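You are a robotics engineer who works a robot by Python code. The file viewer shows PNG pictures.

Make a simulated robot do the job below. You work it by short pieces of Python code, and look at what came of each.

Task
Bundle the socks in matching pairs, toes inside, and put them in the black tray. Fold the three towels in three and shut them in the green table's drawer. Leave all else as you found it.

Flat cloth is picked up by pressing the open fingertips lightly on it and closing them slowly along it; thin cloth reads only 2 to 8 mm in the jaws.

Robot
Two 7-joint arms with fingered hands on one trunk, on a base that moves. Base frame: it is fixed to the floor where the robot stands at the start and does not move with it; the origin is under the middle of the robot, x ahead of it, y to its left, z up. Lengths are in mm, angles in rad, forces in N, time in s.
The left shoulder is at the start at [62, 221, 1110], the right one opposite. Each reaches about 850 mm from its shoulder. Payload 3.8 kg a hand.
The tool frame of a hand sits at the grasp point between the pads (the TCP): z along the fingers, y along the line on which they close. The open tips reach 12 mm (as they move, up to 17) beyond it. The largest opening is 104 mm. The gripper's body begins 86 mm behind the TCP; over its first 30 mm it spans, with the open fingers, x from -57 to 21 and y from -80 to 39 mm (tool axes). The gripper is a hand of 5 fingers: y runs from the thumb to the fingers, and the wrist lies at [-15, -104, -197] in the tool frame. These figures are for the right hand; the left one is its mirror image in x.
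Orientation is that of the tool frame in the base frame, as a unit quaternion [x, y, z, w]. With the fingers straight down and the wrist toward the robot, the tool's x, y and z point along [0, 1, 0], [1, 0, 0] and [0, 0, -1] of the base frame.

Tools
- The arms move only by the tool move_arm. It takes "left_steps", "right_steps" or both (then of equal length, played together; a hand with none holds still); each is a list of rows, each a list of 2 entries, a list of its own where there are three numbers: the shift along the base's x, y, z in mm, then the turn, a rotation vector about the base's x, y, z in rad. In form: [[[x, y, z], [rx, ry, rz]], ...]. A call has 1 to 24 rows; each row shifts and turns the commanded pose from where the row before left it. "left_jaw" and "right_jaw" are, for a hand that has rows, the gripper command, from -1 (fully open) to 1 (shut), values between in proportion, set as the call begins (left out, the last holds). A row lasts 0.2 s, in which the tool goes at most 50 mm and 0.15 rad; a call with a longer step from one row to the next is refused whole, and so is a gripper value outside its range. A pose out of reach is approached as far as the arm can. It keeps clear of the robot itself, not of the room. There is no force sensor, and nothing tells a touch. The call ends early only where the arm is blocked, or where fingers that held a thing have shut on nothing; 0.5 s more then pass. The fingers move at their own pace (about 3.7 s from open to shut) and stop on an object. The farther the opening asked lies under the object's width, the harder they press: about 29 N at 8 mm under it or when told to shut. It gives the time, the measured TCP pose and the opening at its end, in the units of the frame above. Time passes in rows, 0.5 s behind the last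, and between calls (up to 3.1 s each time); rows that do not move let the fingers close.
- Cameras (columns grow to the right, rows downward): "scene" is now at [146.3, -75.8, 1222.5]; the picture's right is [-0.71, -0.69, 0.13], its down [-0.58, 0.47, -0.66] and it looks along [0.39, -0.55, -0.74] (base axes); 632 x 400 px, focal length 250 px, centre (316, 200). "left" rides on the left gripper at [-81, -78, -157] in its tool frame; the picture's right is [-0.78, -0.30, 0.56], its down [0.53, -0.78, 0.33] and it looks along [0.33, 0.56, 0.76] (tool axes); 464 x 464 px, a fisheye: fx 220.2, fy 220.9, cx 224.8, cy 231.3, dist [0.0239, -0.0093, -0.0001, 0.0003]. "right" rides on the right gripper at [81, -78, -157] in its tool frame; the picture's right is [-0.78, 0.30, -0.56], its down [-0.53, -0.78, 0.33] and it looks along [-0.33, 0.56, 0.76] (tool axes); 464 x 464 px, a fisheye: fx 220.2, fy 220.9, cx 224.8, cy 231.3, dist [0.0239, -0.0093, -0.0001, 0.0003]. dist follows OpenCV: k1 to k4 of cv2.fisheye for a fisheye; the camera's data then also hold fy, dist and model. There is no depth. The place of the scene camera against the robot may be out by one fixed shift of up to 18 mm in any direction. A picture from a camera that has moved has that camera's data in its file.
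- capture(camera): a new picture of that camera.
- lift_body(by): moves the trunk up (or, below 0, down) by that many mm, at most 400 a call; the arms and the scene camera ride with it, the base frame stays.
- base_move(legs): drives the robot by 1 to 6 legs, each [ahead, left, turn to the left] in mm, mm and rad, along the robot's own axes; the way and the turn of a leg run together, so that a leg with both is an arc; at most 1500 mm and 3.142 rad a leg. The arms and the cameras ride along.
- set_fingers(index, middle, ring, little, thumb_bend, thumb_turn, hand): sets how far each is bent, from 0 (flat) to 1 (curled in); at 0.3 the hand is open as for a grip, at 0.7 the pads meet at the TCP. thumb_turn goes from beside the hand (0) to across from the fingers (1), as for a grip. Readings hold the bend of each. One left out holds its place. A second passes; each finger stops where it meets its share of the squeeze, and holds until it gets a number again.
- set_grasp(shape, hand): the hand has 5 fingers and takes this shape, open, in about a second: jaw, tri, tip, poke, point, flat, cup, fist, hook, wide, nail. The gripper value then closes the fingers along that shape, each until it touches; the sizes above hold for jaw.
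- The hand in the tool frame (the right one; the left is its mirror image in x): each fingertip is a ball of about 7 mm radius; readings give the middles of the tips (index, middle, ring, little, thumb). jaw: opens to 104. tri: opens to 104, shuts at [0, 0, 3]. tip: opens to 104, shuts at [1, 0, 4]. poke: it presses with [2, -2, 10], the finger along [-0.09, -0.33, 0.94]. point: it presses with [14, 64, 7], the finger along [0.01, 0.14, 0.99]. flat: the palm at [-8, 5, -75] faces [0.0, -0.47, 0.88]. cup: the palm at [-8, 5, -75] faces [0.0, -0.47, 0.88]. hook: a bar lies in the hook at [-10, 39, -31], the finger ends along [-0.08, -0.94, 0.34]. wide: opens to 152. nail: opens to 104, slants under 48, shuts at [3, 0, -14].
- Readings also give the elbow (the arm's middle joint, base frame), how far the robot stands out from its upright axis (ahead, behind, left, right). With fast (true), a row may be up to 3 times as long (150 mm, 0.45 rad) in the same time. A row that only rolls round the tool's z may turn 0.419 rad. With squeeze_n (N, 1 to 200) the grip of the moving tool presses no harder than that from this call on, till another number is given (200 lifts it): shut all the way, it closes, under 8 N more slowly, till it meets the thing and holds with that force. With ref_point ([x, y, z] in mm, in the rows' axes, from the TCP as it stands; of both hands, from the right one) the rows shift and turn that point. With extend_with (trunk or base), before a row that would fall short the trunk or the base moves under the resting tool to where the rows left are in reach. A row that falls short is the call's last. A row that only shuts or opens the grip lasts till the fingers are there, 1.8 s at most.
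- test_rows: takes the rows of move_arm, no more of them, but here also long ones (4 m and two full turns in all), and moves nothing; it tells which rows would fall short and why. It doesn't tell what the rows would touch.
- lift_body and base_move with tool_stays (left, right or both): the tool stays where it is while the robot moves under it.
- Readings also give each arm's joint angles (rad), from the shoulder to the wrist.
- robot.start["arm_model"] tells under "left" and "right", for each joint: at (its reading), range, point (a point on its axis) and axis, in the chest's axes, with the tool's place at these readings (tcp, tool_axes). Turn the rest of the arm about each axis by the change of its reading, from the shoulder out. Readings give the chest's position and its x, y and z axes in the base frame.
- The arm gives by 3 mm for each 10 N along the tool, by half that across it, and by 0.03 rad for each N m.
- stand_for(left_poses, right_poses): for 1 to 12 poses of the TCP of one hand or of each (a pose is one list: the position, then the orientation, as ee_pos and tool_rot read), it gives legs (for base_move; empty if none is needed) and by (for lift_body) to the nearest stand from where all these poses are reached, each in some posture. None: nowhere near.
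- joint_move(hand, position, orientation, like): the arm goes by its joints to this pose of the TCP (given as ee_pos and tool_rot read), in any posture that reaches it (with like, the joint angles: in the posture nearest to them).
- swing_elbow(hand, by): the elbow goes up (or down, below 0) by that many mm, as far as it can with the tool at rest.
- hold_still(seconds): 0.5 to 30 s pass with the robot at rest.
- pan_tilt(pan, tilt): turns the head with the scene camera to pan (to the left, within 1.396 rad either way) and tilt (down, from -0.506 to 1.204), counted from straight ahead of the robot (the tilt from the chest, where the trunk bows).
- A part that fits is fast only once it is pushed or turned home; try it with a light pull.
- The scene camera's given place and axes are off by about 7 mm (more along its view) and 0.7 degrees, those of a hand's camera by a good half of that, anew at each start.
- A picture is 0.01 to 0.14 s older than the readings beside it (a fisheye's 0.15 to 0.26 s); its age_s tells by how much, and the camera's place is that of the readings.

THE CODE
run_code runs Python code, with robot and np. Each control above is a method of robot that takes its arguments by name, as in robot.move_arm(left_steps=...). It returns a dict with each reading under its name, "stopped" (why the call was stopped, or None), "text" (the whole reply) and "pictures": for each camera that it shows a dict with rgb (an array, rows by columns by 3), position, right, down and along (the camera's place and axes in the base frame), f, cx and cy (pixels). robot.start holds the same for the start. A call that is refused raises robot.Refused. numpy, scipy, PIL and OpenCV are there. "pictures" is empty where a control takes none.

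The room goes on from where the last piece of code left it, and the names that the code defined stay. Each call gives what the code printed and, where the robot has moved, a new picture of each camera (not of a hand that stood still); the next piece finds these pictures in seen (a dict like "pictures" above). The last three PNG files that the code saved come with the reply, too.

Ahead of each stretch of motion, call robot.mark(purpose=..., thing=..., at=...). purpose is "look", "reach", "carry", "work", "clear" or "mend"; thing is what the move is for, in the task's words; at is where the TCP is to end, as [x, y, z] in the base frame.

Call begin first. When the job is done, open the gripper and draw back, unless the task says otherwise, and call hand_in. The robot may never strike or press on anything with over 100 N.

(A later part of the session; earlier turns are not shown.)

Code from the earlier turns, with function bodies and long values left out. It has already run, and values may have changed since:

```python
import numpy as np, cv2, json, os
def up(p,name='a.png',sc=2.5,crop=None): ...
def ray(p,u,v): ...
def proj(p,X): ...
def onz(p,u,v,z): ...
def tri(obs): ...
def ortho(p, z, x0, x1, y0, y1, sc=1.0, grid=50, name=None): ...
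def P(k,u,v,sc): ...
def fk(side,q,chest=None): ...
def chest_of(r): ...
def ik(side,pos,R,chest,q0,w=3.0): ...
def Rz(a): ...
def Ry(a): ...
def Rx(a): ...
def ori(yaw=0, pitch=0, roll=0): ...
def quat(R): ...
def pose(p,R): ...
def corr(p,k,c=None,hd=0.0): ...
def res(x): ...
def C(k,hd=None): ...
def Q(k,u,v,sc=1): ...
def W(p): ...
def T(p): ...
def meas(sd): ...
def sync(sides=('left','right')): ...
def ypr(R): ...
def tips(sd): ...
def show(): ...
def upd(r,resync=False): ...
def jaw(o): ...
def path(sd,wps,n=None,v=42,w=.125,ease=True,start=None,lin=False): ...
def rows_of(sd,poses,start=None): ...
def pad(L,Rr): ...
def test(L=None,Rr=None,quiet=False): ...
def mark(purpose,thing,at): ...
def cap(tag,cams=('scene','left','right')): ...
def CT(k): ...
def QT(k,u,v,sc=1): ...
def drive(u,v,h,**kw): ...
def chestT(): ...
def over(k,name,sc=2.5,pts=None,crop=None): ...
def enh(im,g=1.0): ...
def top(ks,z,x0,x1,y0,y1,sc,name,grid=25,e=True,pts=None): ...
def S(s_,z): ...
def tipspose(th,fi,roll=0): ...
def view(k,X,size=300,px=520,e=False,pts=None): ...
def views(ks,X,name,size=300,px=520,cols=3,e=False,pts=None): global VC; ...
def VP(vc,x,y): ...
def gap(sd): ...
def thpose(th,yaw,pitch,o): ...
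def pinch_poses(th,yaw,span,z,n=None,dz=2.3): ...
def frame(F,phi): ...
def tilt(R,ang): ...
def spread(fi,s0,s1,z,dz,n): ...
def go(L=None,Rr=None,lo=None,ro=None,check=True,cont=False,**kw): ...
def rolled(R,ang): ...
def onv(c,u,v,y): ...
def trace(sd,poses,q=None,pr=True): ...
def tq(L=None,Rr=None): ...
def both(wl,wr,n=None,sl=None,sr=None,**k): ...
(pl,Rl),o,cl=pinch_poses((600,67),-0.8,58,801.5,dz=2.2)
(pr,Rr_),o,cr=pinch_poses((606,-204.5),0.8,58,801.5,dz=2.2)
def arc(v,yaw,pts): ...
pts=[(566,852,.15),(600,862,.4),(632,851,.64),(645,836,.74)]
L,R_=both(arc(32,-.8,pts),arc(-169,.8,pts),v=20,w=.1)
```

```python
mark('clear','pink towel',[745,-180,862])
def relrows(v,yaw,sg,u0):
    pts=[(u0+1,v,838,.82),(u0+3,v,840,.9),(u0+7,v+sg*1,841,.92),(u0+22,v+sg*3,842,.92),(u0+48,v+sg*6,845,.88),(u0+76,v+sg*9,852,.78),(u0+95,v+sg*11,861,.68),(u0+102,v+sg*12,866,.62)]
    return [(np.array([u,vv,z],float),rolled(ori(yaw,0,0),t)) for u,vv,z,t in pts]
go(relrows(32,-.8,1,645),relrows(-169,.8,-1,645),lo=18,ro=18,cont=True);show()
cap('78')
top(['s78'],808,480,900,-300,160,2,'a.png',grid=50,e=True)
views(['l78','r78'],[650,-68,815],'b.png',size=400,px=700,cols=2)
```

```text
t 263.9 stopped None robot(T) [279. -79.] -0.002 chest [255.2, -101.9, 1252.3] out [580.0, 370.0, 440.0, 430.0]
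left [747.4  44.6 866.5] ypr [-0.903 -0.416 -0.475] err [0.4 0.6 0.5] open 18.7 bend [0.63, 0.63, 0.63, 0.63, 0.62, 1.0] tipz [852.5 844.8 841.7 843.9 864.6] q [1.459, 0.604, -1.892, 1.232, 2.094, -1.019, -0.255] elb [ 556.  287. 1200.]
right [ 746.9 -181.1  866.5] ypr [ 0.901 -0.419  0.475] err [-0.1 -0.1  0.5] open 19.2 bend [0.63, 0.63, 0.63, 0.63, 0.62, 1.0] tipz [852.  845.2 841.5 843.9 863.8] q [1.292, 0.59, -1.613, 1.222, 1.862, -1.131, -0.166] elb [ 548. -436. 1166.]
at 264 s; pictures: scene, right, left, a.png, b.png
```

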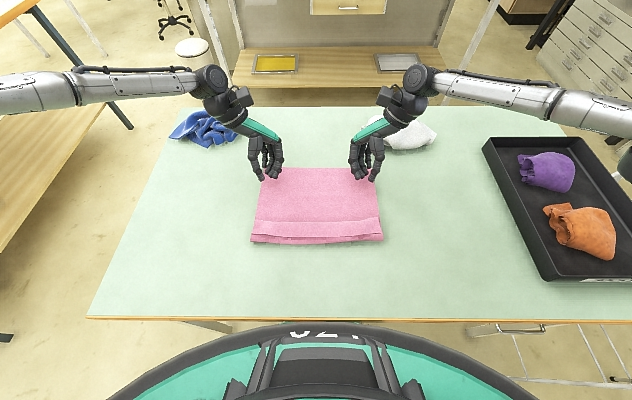

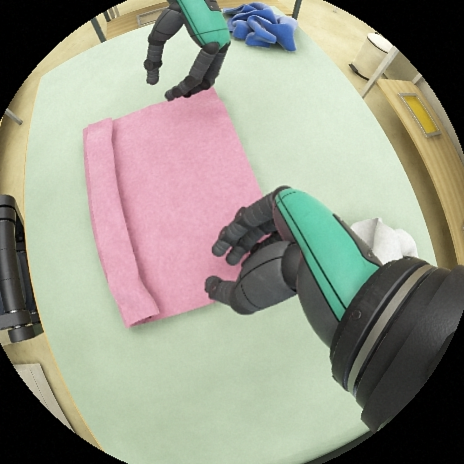

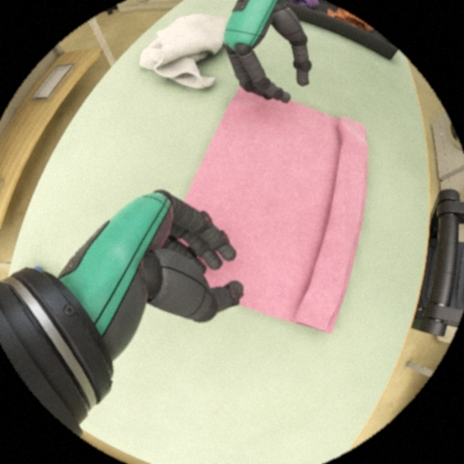

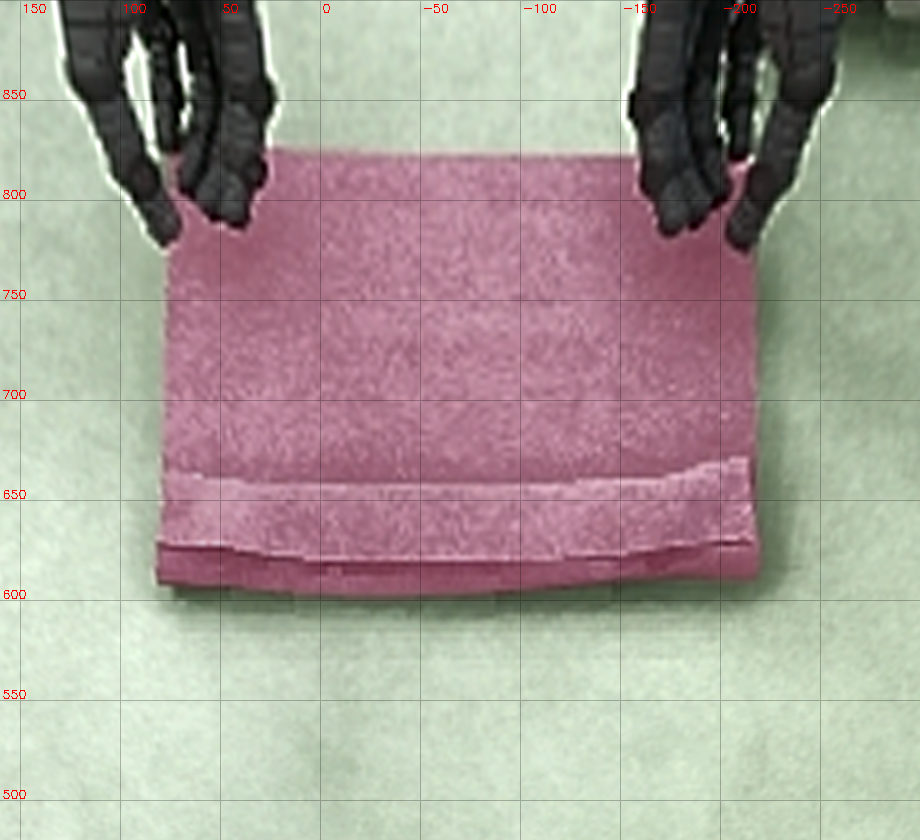

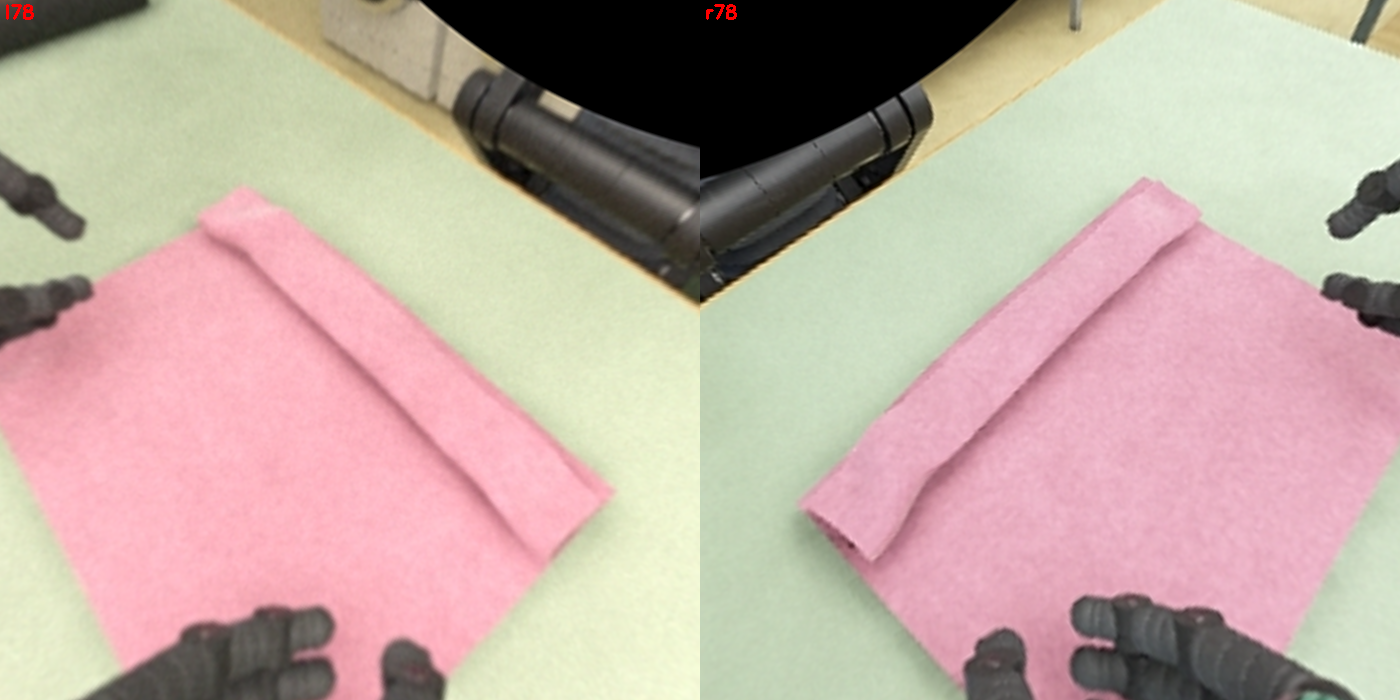

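```python
V1=views(['s78','l78','r78'],[630,75,815],'a.png',size=130,px=520,cols=3,e=True)
V2=views(['s78','l78','r78'],[630,-212,815],'b.png',size=130,px=520,cols=3,e=True)
V3=views(['s78','l78','r78'],[630,-68,815],'c.png',size=200,px=520,cols=3,e=True)
```

```text
at 264 s; pictures: a.png, b.png, c.png
```

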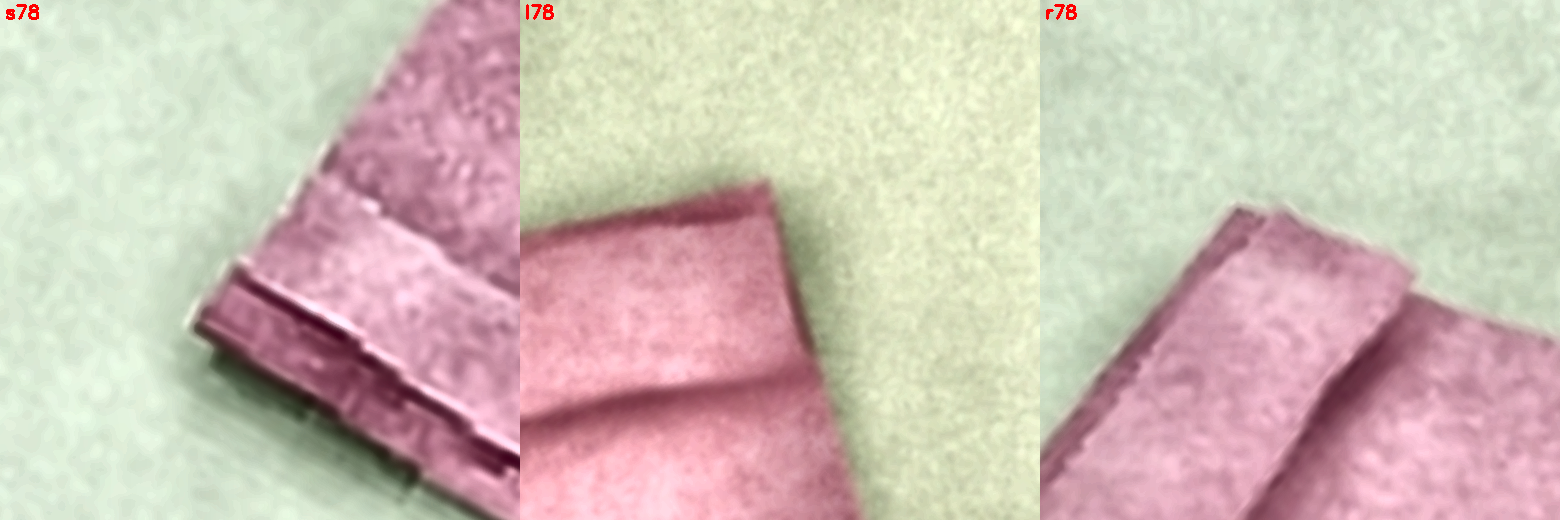

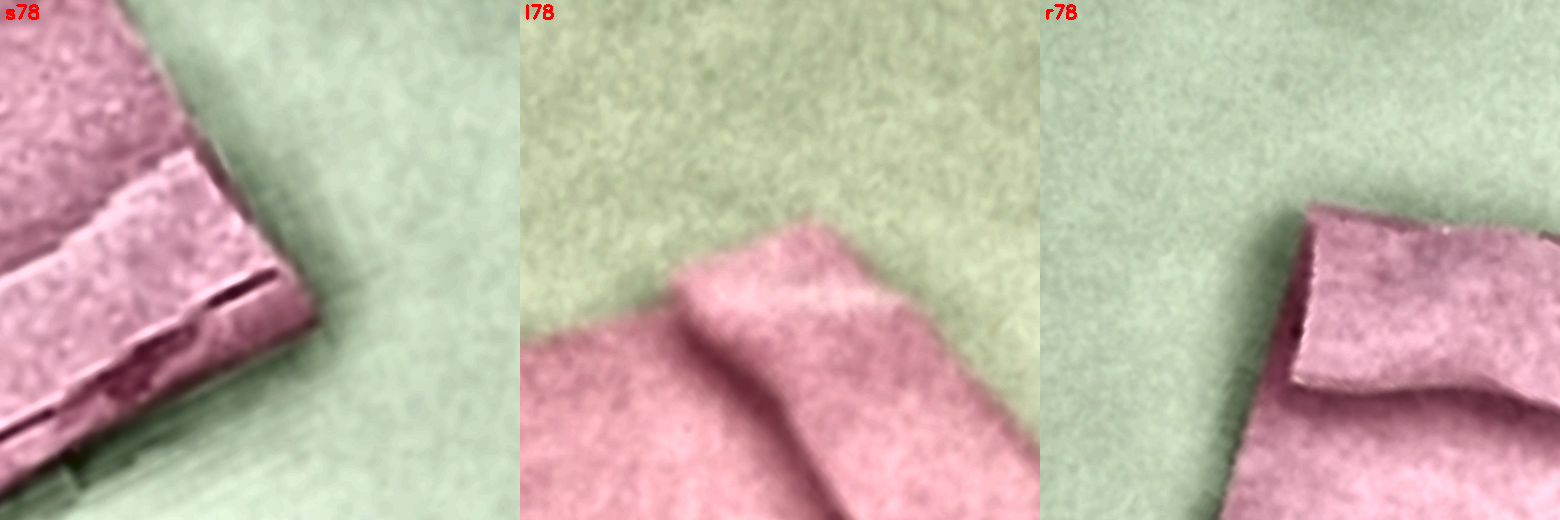

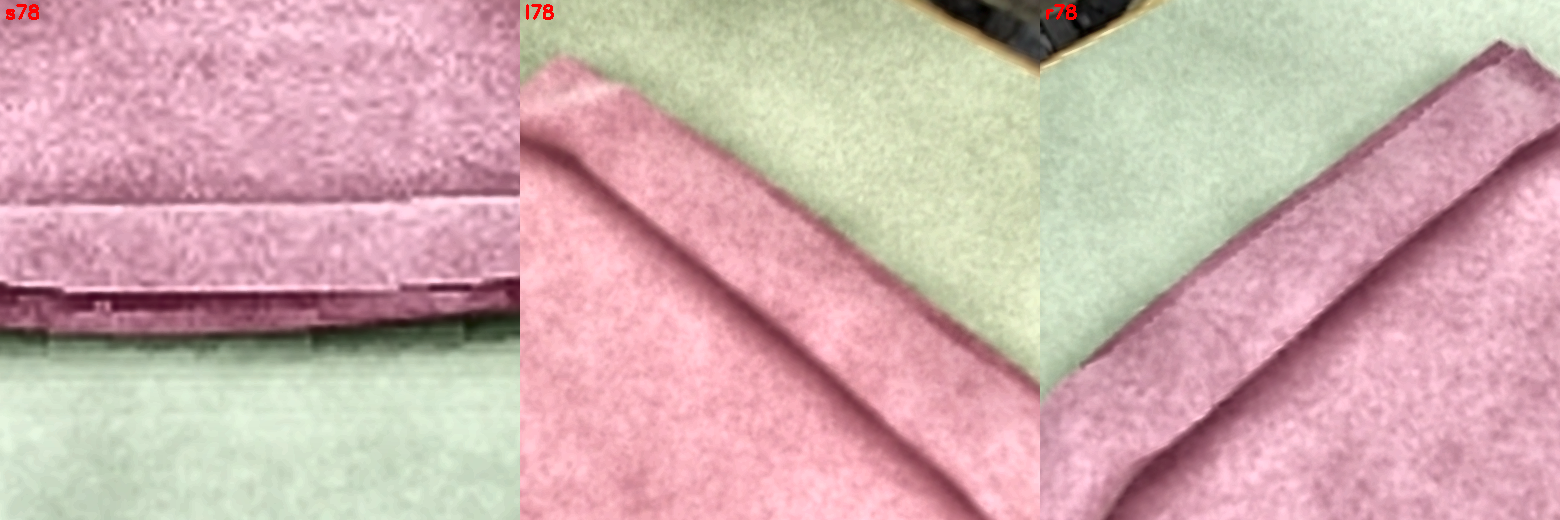

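```python
def T3(V,*xy): return tri([VP(V,x,y) for x,y in xy])
print('L hem corner',T3(V1,(238,265),(768,215),(1280,208)))
print('L lower apex',T3(V1,(195,325),(768,180),(1237,205)))
print('L upper apex',T3(V1,(315,178),(808,368),(1412,275)))
print('R hem corner',T3(V2,(272,266),(815,217),(1316,222)))
print('R lower apex',T3(V2,(317,320),(1310,205)))
print('R upper apex',T3(V2,(190,150),(674,280),(1295,380)))
# hem edge in the middle: intersect the viewing planes
for z in(815,820,825,830):
    print(z,[onz(*VP(V3,x,y),z).round(0) for x,y in((260,290),(785,205),(1290,205))],[onz(*VP(V3,x,y),z).round(0) for x,y in((260,333),(795,195),(1283,195))])
```

```text
L hem corner (array([622.5,  75.6, 826.5]), [1.8, 1.7, 2.4])
L lower apex (array([607.5,  79.4, 818.2]), [3.0, 1.9, 3.8])
L upper apex (array([658.8,  75.3, 817.2]), [2.1, 2.2, 2.5])
R hem corner (array([ 622.2, -210.3,  825.7]), [0.8, 1.5, 2.1])
R lower apex (array([ 610.8, -215.7,  809.5]), [1.9, 1.9])
R upper apex (array([ 661.9, -206.9,  823.3]), [2.6, 1.8, 3.1])
815 [array([617., -68., 815.]), array([609., -85., 815.]), array([608., -52., 815.])] [array([599., -68., 815.]), array([602., -85., 815.]), array([603., -51., 815.])]
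820 [array([615., -68., 820.]), array([612., -82., 820.]), array([611., -55., 820.])] [array([597., -68., 820.]), array([606., -82., 820.]), array([606., -53., 820.])]
825 [array([613., -68., 825.]), array([615., -79., 825.]), array([614., -58., 825.])] [array([595., -68., 825.]), array([609., -80., 825.]), array([609., -56., 825.])]
830 [array([610., -68., 830.]), array([618., -77., 830.]), array([617., -60., 830.])] [array([593., -68., 830.]), array([612., -77., 830.]), array([612., -59., 830.])]
at 264 s; pictures: none, as the robot has not moved
```

```python
def TP(u,v,z,yaw,pt=.35,o=56): return thpose((u,v,z),yaw,pt,o)
wl=[TP(660,40,856,-.6,.05),TP(596,24,846,-.42,.32),TP(594,20,829,-.4),TP(601,20,818,-.4)]
wr=[TP(660,-176,856,.6,.05),TP(598,-160,846,.42,.32),TP(596,-156,829,.4),TP(603,-156,818,.4)]
L,R_=both(wl,wr)
mark('mend','pink towel: turned-back hem',wr[-1][0])
go(L,R_,lo=56,ro=56);show();print(tips('left')[4],tips('right')[4])
cap('79')
views(['l79','r79','s79'],[610,20,820],'a.png',size=130,px=520,cols=3,e=True)
views(['r79','l79','s79'],[610,-156,820],'b.png',size=130,px=520,cols=3,e=True)
```

```text
t 266.6 stopped None robot(T) [279. -79.] -0.002 chest [255.9, -101.9, 1250.8] out [410.0, 370.0, 520.0, 510.0]
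left [629.9   8.  840.6] ypr [-0.399  0.353  0.   ] err [-0.3  0.3  0.3] open 55.9 bend [0.48, 0.48, 0.48, 0.48, 0.5, 1.0] tipz [841.4 841.7 845.7 858.4 817.8] q [1.002, 1.014, -1.939, 2.26, -0.447, -0.981, 1.691] elb [ 443.  378. 1137.]
right [ 631.8 -144.3  840.2] ypr [0.4   0.35  0.003] err [-0.4 -0.6 -0.1] open 55.2 bend [0.49, 0.48, 0.49, 0.49, 0.5, 1.0] tipz [841.  840.7 845.4 857.4 818.4] q [0.817, 0.983, -1.733, 2.241, -0.41, -0.969, 1.564] elb [ 429. -524. 1112.]
[599.863778   20.4536581 824.7606829] [ 601.46359859 -157.17178008  825.42007259]
at 267 s; pictures: scene, right, left, a.png, b.png
```

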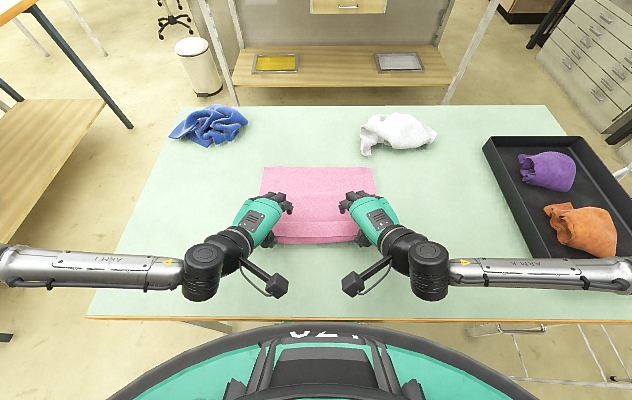

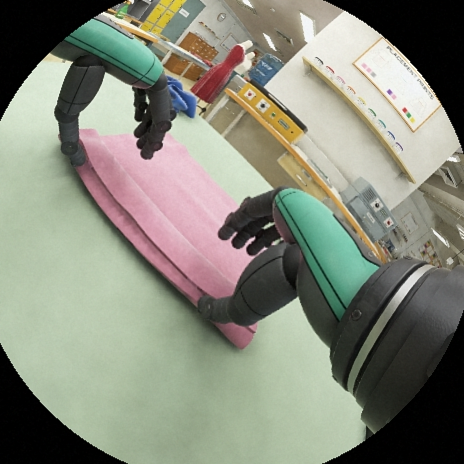

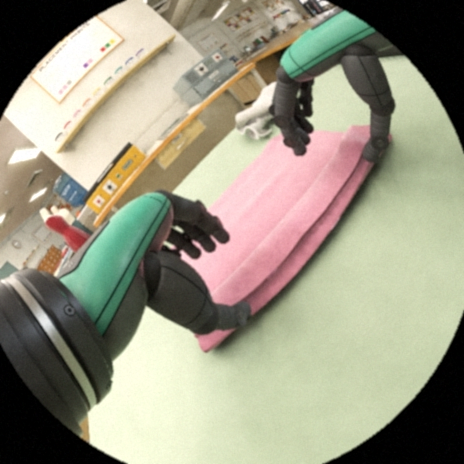

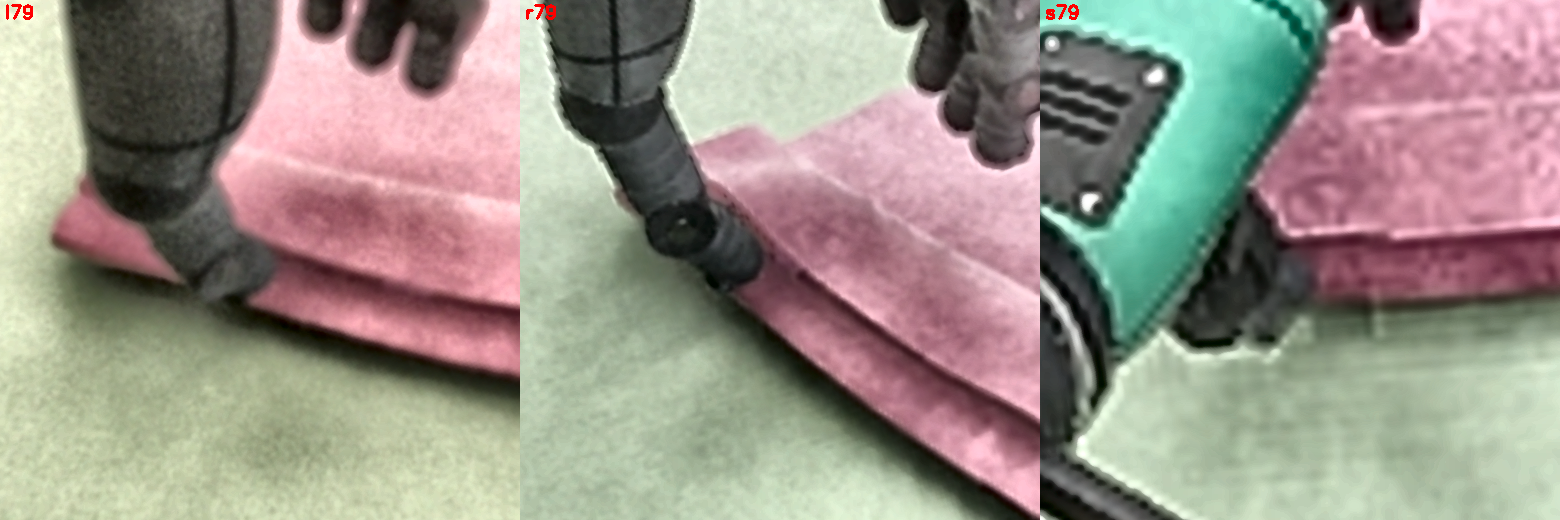

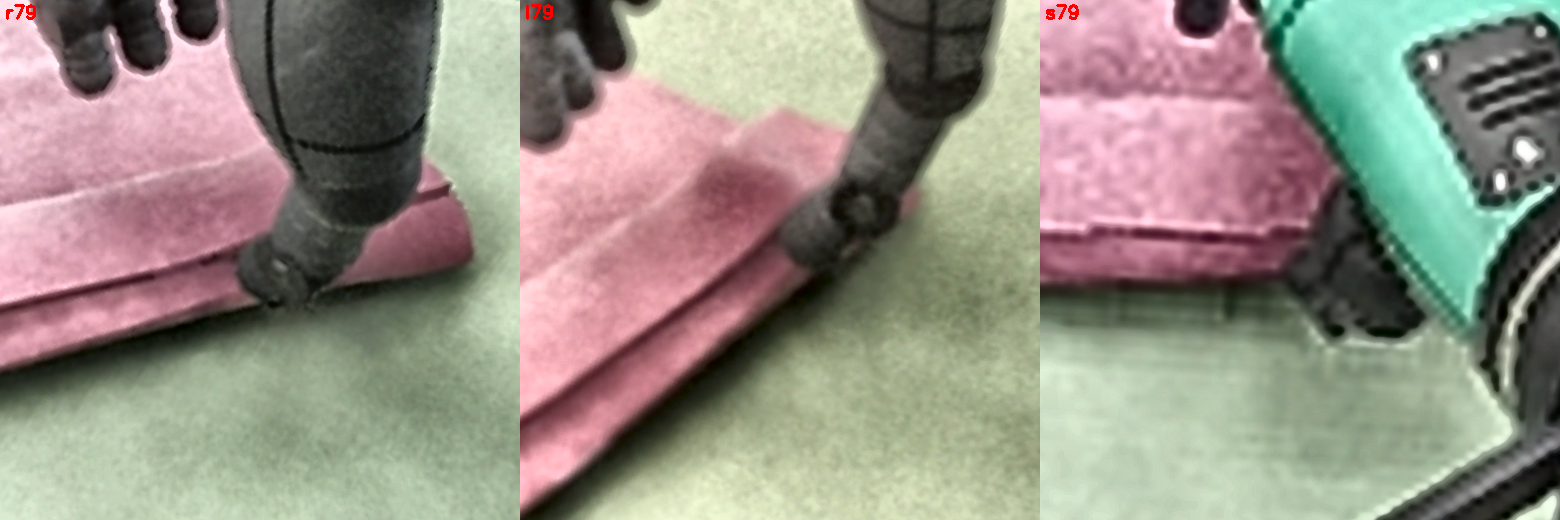

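```python
wl=[TP(606,20,813,-.4),TP(613,21,811,-.4),TP(632,24,811,-.4)]
wr=[TP(609,-156,813,.4),TP(616,-157,811,.4),TP(634,-160,811,.4)]
L,R_=both(wl,wr,v=9,ease=False)
go(L,R_);show()
cap('80')
views(['l80','r80','s80'],[630,20,820],'a.png',size=170,px=520,cols=3,e=True)
views(['r80','l80','s80'],[630,-156,820],'b.png',size=170,px=520,cols=3,e=True)
```

```text
t 267.8 stopped None robot(T) [279. -79.] -0.002 chest [255.6, -101.9, 1250.8] out [440.0, 370.0, 520.0, 510.0]
left [661.   11.8 833.1] ypr [-0.4    0.351  0.002] err [-0.2  0.2 -0.2] open 55.9 bend [0.48, 0.48, 0.48, 0.48, 0.5, 1.0] tipz [833.8 834.1 838.2 850.9 810.3] q [1.025, 0.991, -1.902, 2.171, -0.394, -0.901, 1.688] elb [ 452.  374. 1138.]
right [ 663.4 -147.9  833.8] ypr [0.401 0.347 0.001] err [ 0.2 -0.3  0.5] open 55.2 bend [0.49, 0.48, 0.49, 0.49, 0.5, 1.0] tipz [834.5 834.2 838.9 851.  812.1] q [0.846, 0.958, -1.698, 2.154, -0.351, -0.892, 1.55] elb [ 438. -520. 1112.]
at 268 s; pictures: scene, right, left, a.png, b.png
```

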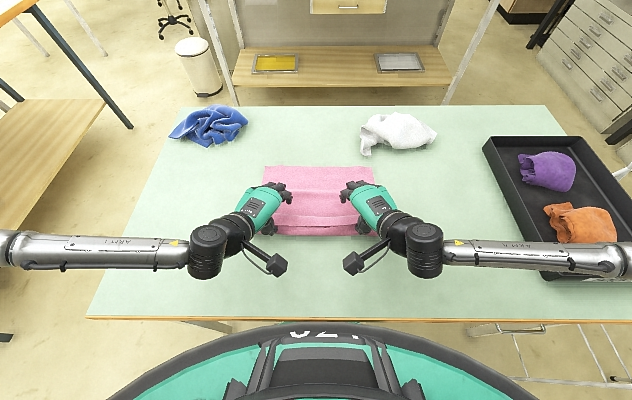

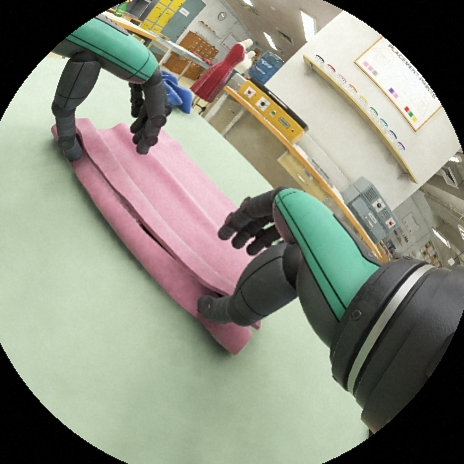

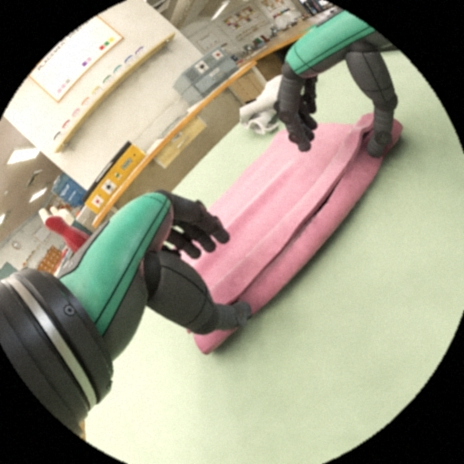

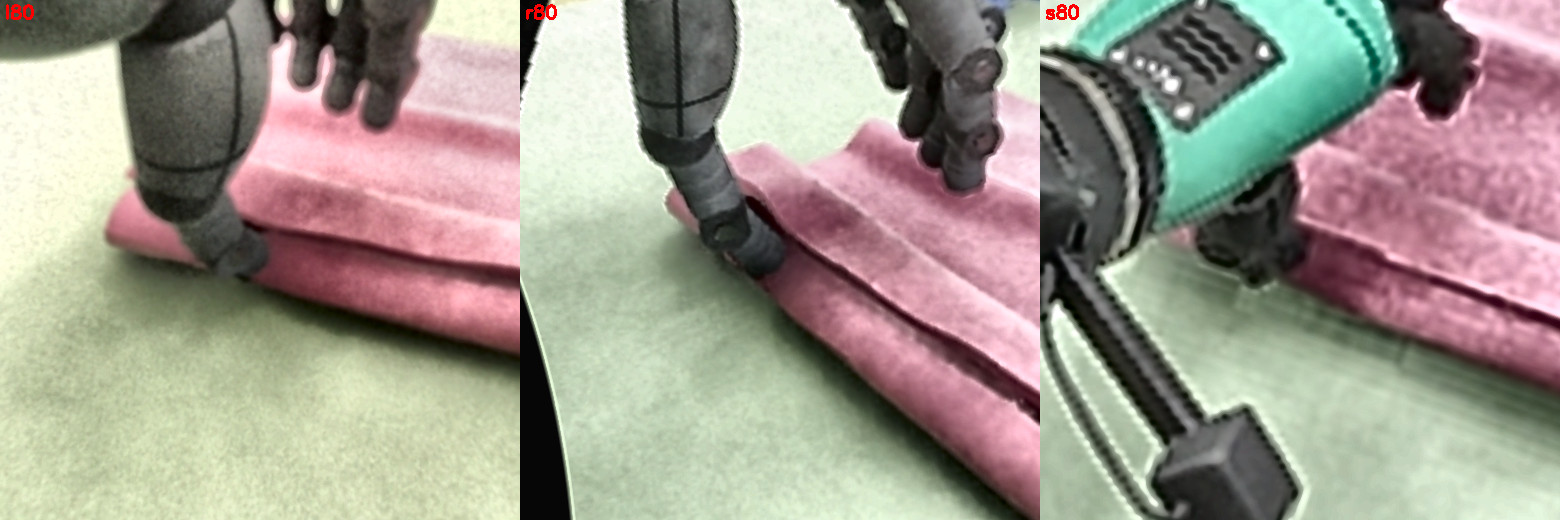

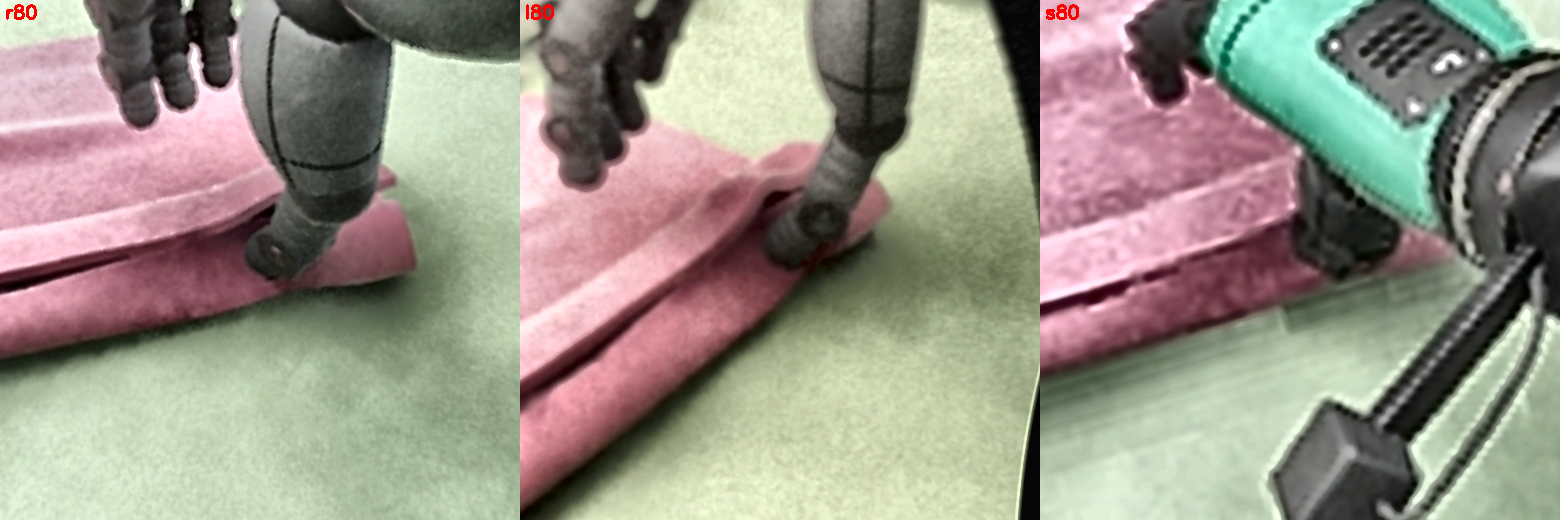

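```python
top(['s80'],812,540,900,-300,160,2,'a.png',grid=25,e=True)
V=views(['l80','r80'],[670,-68,815],'b.png',size=380,px=760,cols=2,e=True)
```

```text
at 268 s; pictures: a.png, b.png
```

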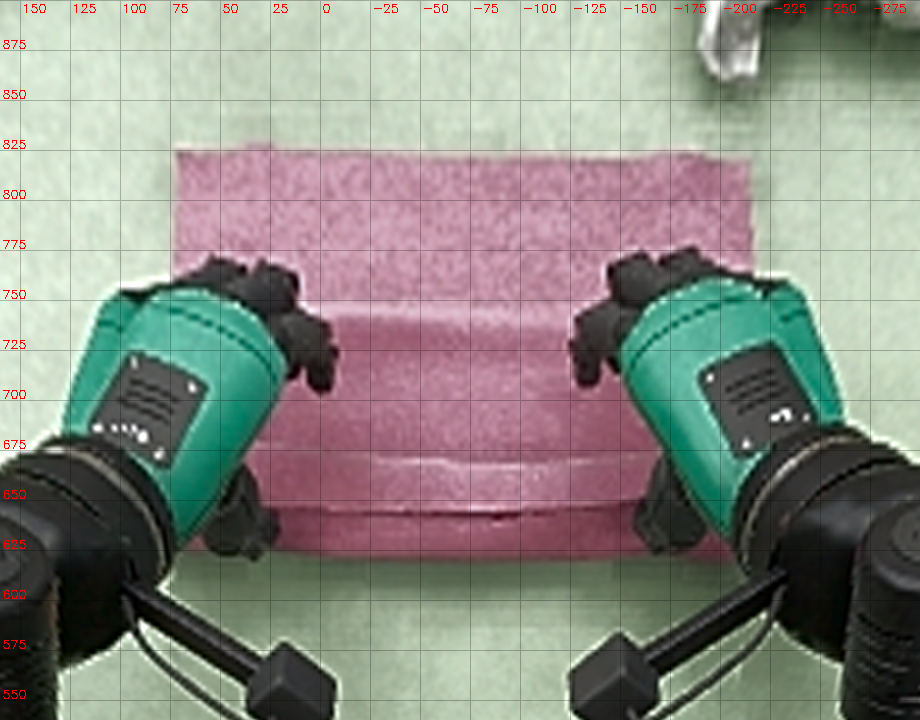

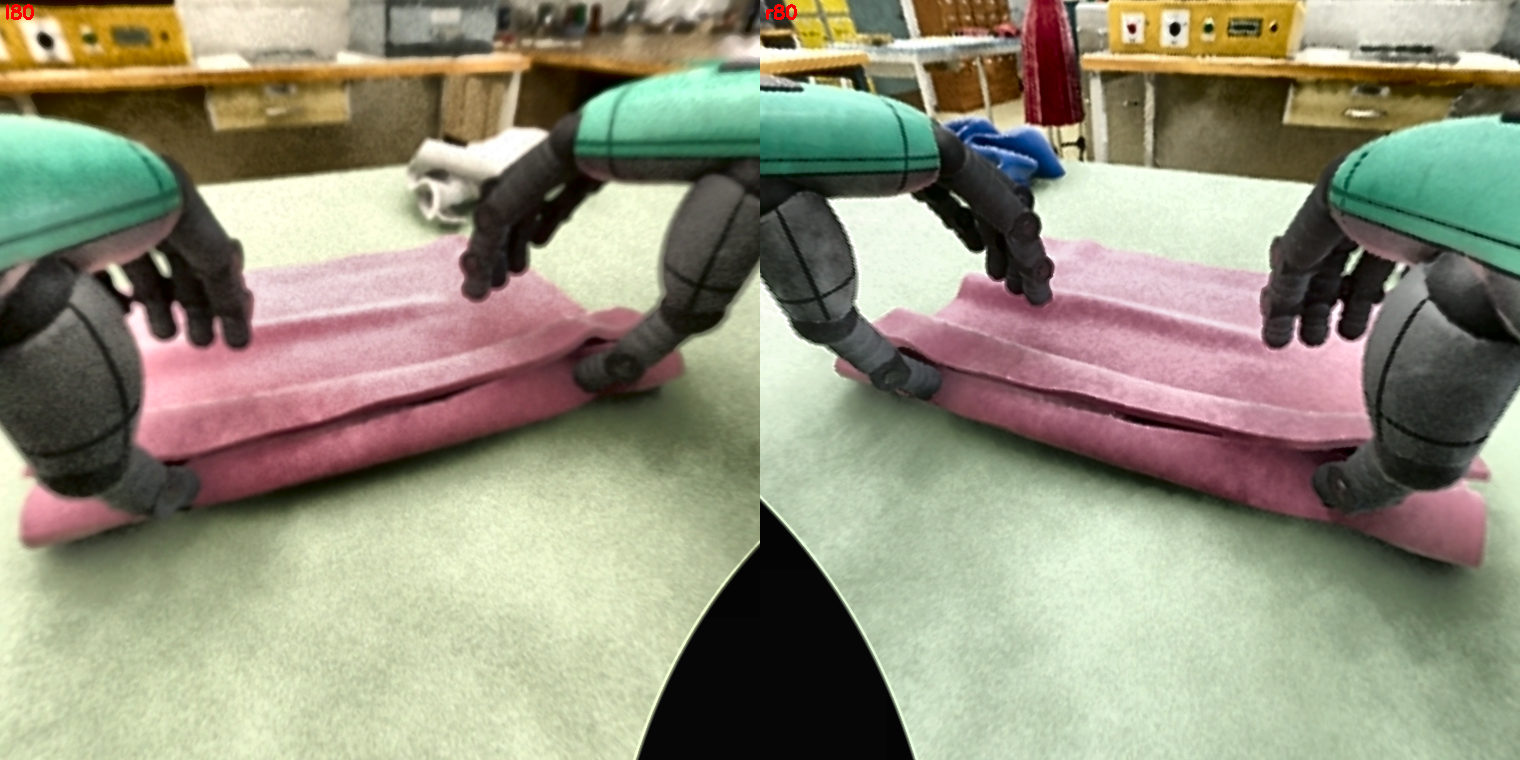

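```python
def prof(Va,xy,zs=(812,818,824,830,836)):
    return [onz(*VP(Va,*xy),z)[:2].round(0).tolist() for z in zs]
print('hem mid l',prof(V,(420,398)));print('hem mid r',prof(V,(1150,415)))
print('upper crease l',prof(V,(420,372)));print('r',prof(V,(1150,385)))
print('lower sil l',prof(V,(420,455),(803,806,809,812)))
print('hem R in l',prof(V,(590,338)));print('hem R in r',prof(V,(1345,445)))
print('hem L in l',prof(V,(175,460)));print('hem L in r',prof(V,(910,348)))
Vs=views(['s80'],[650,-68,820],'a.png',size=260,px=900,cols=1,e=True)
c=CT('s80')
for nm,X in(('hem mid',[643,-75,812]),('upper',[669,-75,812]),('lower',[619,-75,812]),('hem L',[646,15,812]),('hem R',[649,-150,812])):
    u,v=proj(c,np.array(X,float))[0];print(nm,[onz(c,u,v,z)[:2].round(0).tolist() for z in(812,818,824,830,836)])
```

```text
hem mid l [[654.0, -83.0], [648.0, -80.0], [642.0, -77.0], [636.0, -74.0], [630.0, -71.0]]
hem mid r [[651.0, -80.0], [645.0, -82.0], [639.0, -84.0], [634.0, -86.0], [628.0, -88.0]]
upper crease l [[672.0, -91.0], [665.0, -88.0], [659.0, -84.0], [652.0, -81.0], [645.0, -78.0]]
r [[671.0, -73.0], [665.0, -75.0], [658.0, -78.0], [651.0, -80.0], [645.0, -82.0]]
lower sil l [[628.0, -72.0], [626.0, -71.0], [623.0, -70.0], [621.0, -69.0]]
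hem R in l [[667.0, -196.0], [661.0, -188.0], [655.0, -181.0], [648.0, -173.0], [642.0, -165.0]]
hem R in r [[662.0, -166.0], [656.0, -164.0], [650.0, -162.0], [644.0, -161.0], [637.0, -159.0]]
hem L in l [[653.0, 29.0], [647.0, 27.0], [642.0, 25.0], [636.0, 23.0], [630.0, 22.0]]
hem L in r [[655.0, 63.0], [649.0, 55.0], [643.0, 47.0], [637.0, 39.0], [631.0, 32.0]]
hem mid [[643.0, -75.0], [640.0, -75.0], [637.0, -75.0], [634.0, -75.0], [631.0, -75.0]]
upper [[669.0, -75.0], [666.0, -75.0], [662.0, -75.0], [659.0, -75.0], [656.0, -75.0]]
lower [[619.0, -75.0], [616.0, -75.0], [614.0, -75.0], [611.0, -75.0], [608.0, -75.0]]
hem L [[646.0, 15.0], [643.0, 14.0], [640.0, 13.0], [637.0, 12.0], [634.0, 11.0]]
hem R [[649.0, -150.0], [646.0, -149.0], [643.0, -148.0], [640.0, -147.0], [637.0, -147.0]]
at 268 s; pictures: a.png
```

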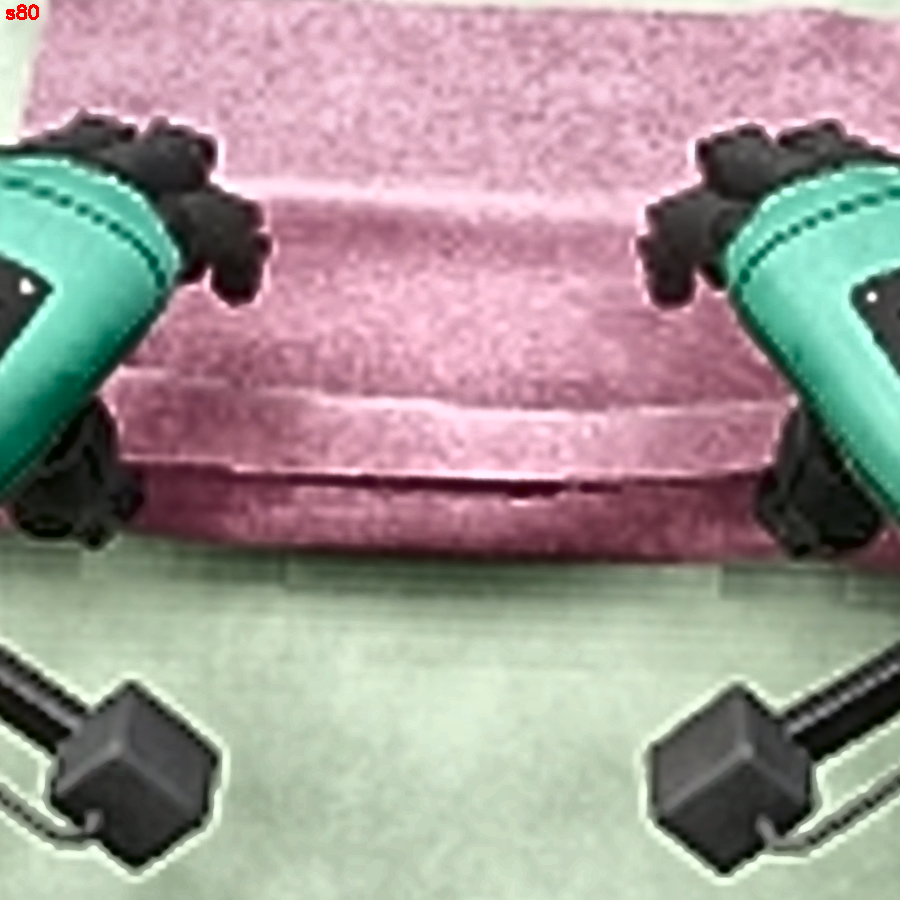

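```python
wl=[TP(634,24,818,-.4),TP(643,26,823,-.4),TP(660,29,823,-.4),TP(682,33,820,-.4)]
wr=[TP(637,-160,818,.4),TP(646,-162,823,.4),TP(663,-165,823,.4),TP(684,-169,820,.4)]
L,R_=both(wl,wr,v=11,ease=False)
go(L,R_);show()
cap('81')
top(['s81'],812,540,900,-300,160,2,'a.png',grid=25,e=True)
V=views(['l81','r81'],[690,-68,815],'b.png',size=380,px=760,cols=2,e=True)
```

```text
t 269.6 stopped None robot(T) [279. -79.] -0.002 chest [255.1, -101.8, 1252.0] out [490.0, 370.0, 520.0, 510.0]
left [711.1  21.2 843. ] ypr [-0.402  0.353  0.004] err [-0.1  0.6  0.7] open 55.9 bend [0.48, 0.48, 0.48, 0.48, 0.5, 1.0] tipz [843.7 844.1 848.2 860.9 820.2] q [1.107, 0.976, -1.869, 2.072, -0.278, -0.787, 1.653] elb [ 465.  370. 1151.]
right [ 712.9 -157.1  842.9] ypr [0.401 0.347 0.001] err [-0.2 -0.4  0.6] open 55.2 bend [0.49, 0.48, 0.49, 0.49, 0.5, 1.0] tipz [843.6 843.3 848.  860.1 821.2] q [0.941, 0.937, -1.676, 2.051, -0.225, -0.792, 1.511] elb [ 453. -516. 1124.]
at 270 s; pictures: scene, right, left, a.png, b.png
```

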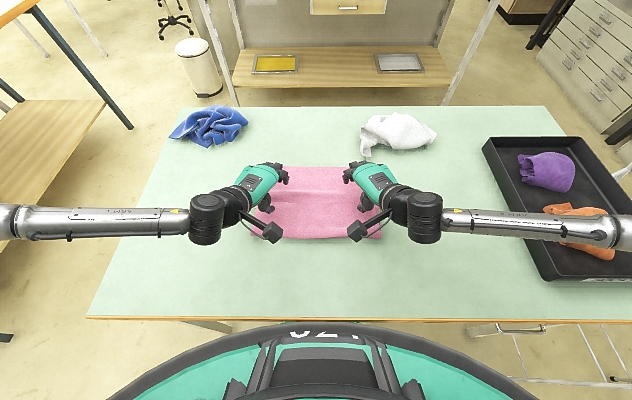

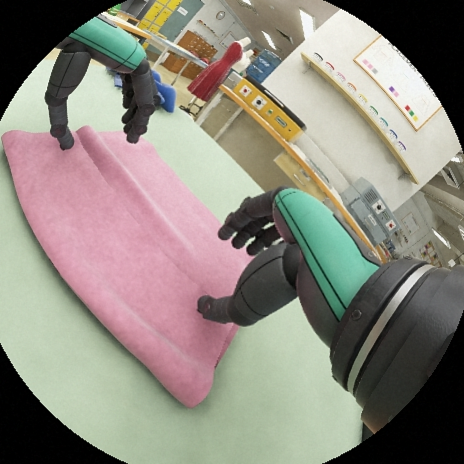

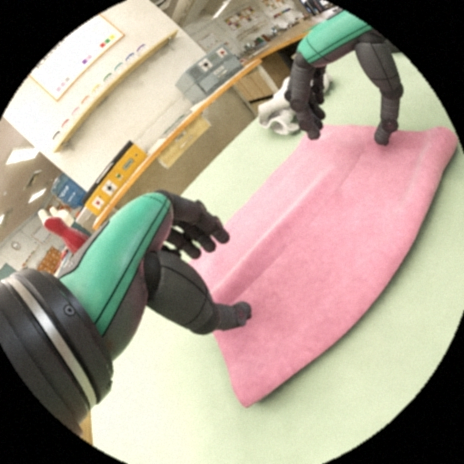

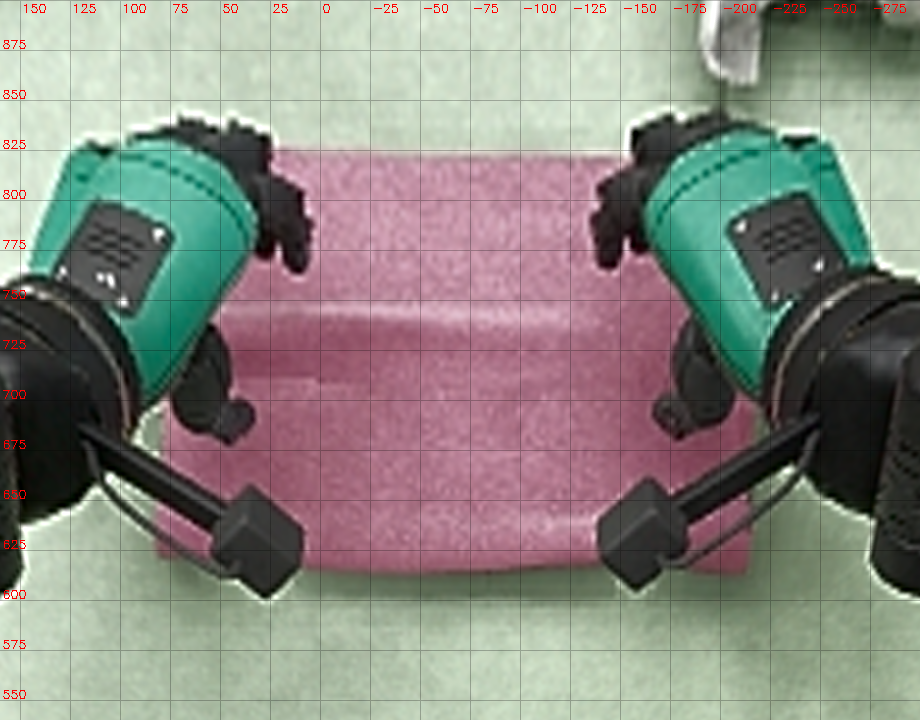

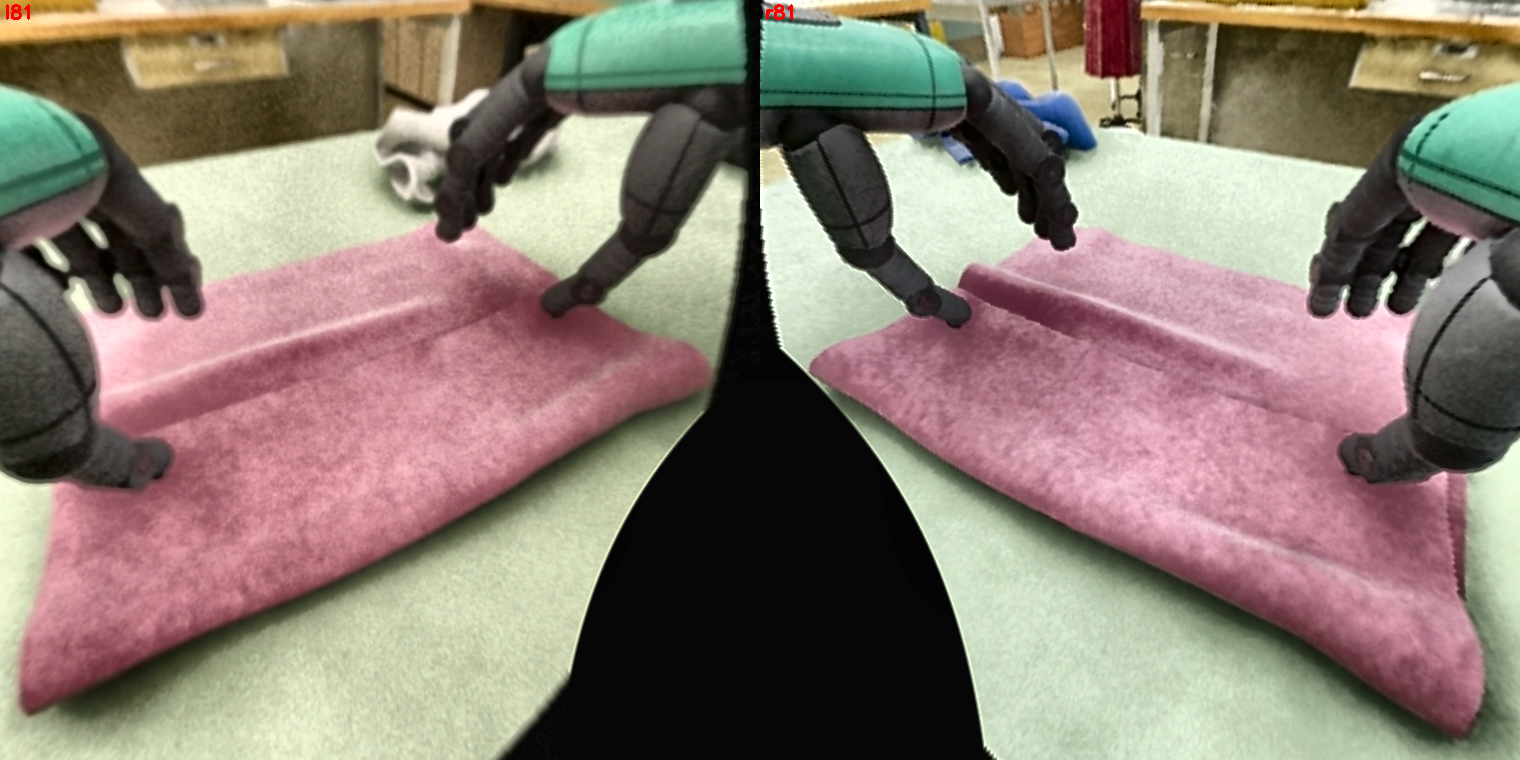

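```python
def loop_pinch(ap,yaw,out=11,ins=36,zt=802.5,zf=806.5):
    d=np.array([np.cos(yaw),np.sin(yaw),0]);a=np.array([ap[0],ap[1],0.])
    return tipspose(a-out*d+[0,0,zt],a+ins*d+[0,0,zf])
pl,Rl,o=loop_pinch((621,47),-0.12);pr,Rr_,o=loop_pinch((615,-183),0.12);print(pl,pr,o)
L,R_=both([((690,30,853),ori(-.3,.27,0)),(pl+[6,0,33],Rl),(pl+[0,0,24],Rl)],[((690,-166,853),ori(.3,.27,0)),(pr+[6,0,33],Rr_),(pr+[0,0,24],Rr_)],v=30)
mark('reach','pink towel: first crease',pr+[0,0,24])
go(L,R_,lo=o,ro=o);show()
cap('82')
top(['l82','r82','s82'],810,560,860,-260,120,1.4,'a.png',grid=25,e=True,pts=list(tips('left'))+list(tips('right')))
V=views(['l82','r82'],[650,-68,815],'b.png',size=380,px=760,cols=2,e=True)
```

```text
[633.11544293  45.53912792 814.98739303] [ 627.11544293 -181.53912792  814.98739303] 33.16990566028294
t 271.1 stopped None robot(T) [279. -79.] -0.002 chest [255.4, -101.7, 1252.0] out [410.0, 370.0, 520.0, 510.0]
left [632.4  46.4 838.9] ypr [-0.122  0.088 -0.002] err [-0.7  0.8 -0.1] open 30.7 bend [0.57, 0.57, 0.57, 0.56, 0.59, 1.0] tipz [830.1 830.1 833.8 846.9 826.7] q [1.112, 1.0, -1.892, 2.283, 0.047, -1.169, 1.641] elb [ 459.  375. 1154.]
right [ 626.3 -182.2  838.6] ypr [0.123 0.084 0.003] err [-0.8 -0.6 -0.4] open 33.6 bend [0.58, 0.57, 0.57, 0.57, 0.57, 1.0] tipz [829.1 829.7 833.  845.5 826. ] q [0.908, 0.965, -1.689, 2.278, 0.031, -1.222, 1.539] elb [ 445. -521. 1123.]
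at 271 s; pictures: scene, right, left, a.png, b.png
```

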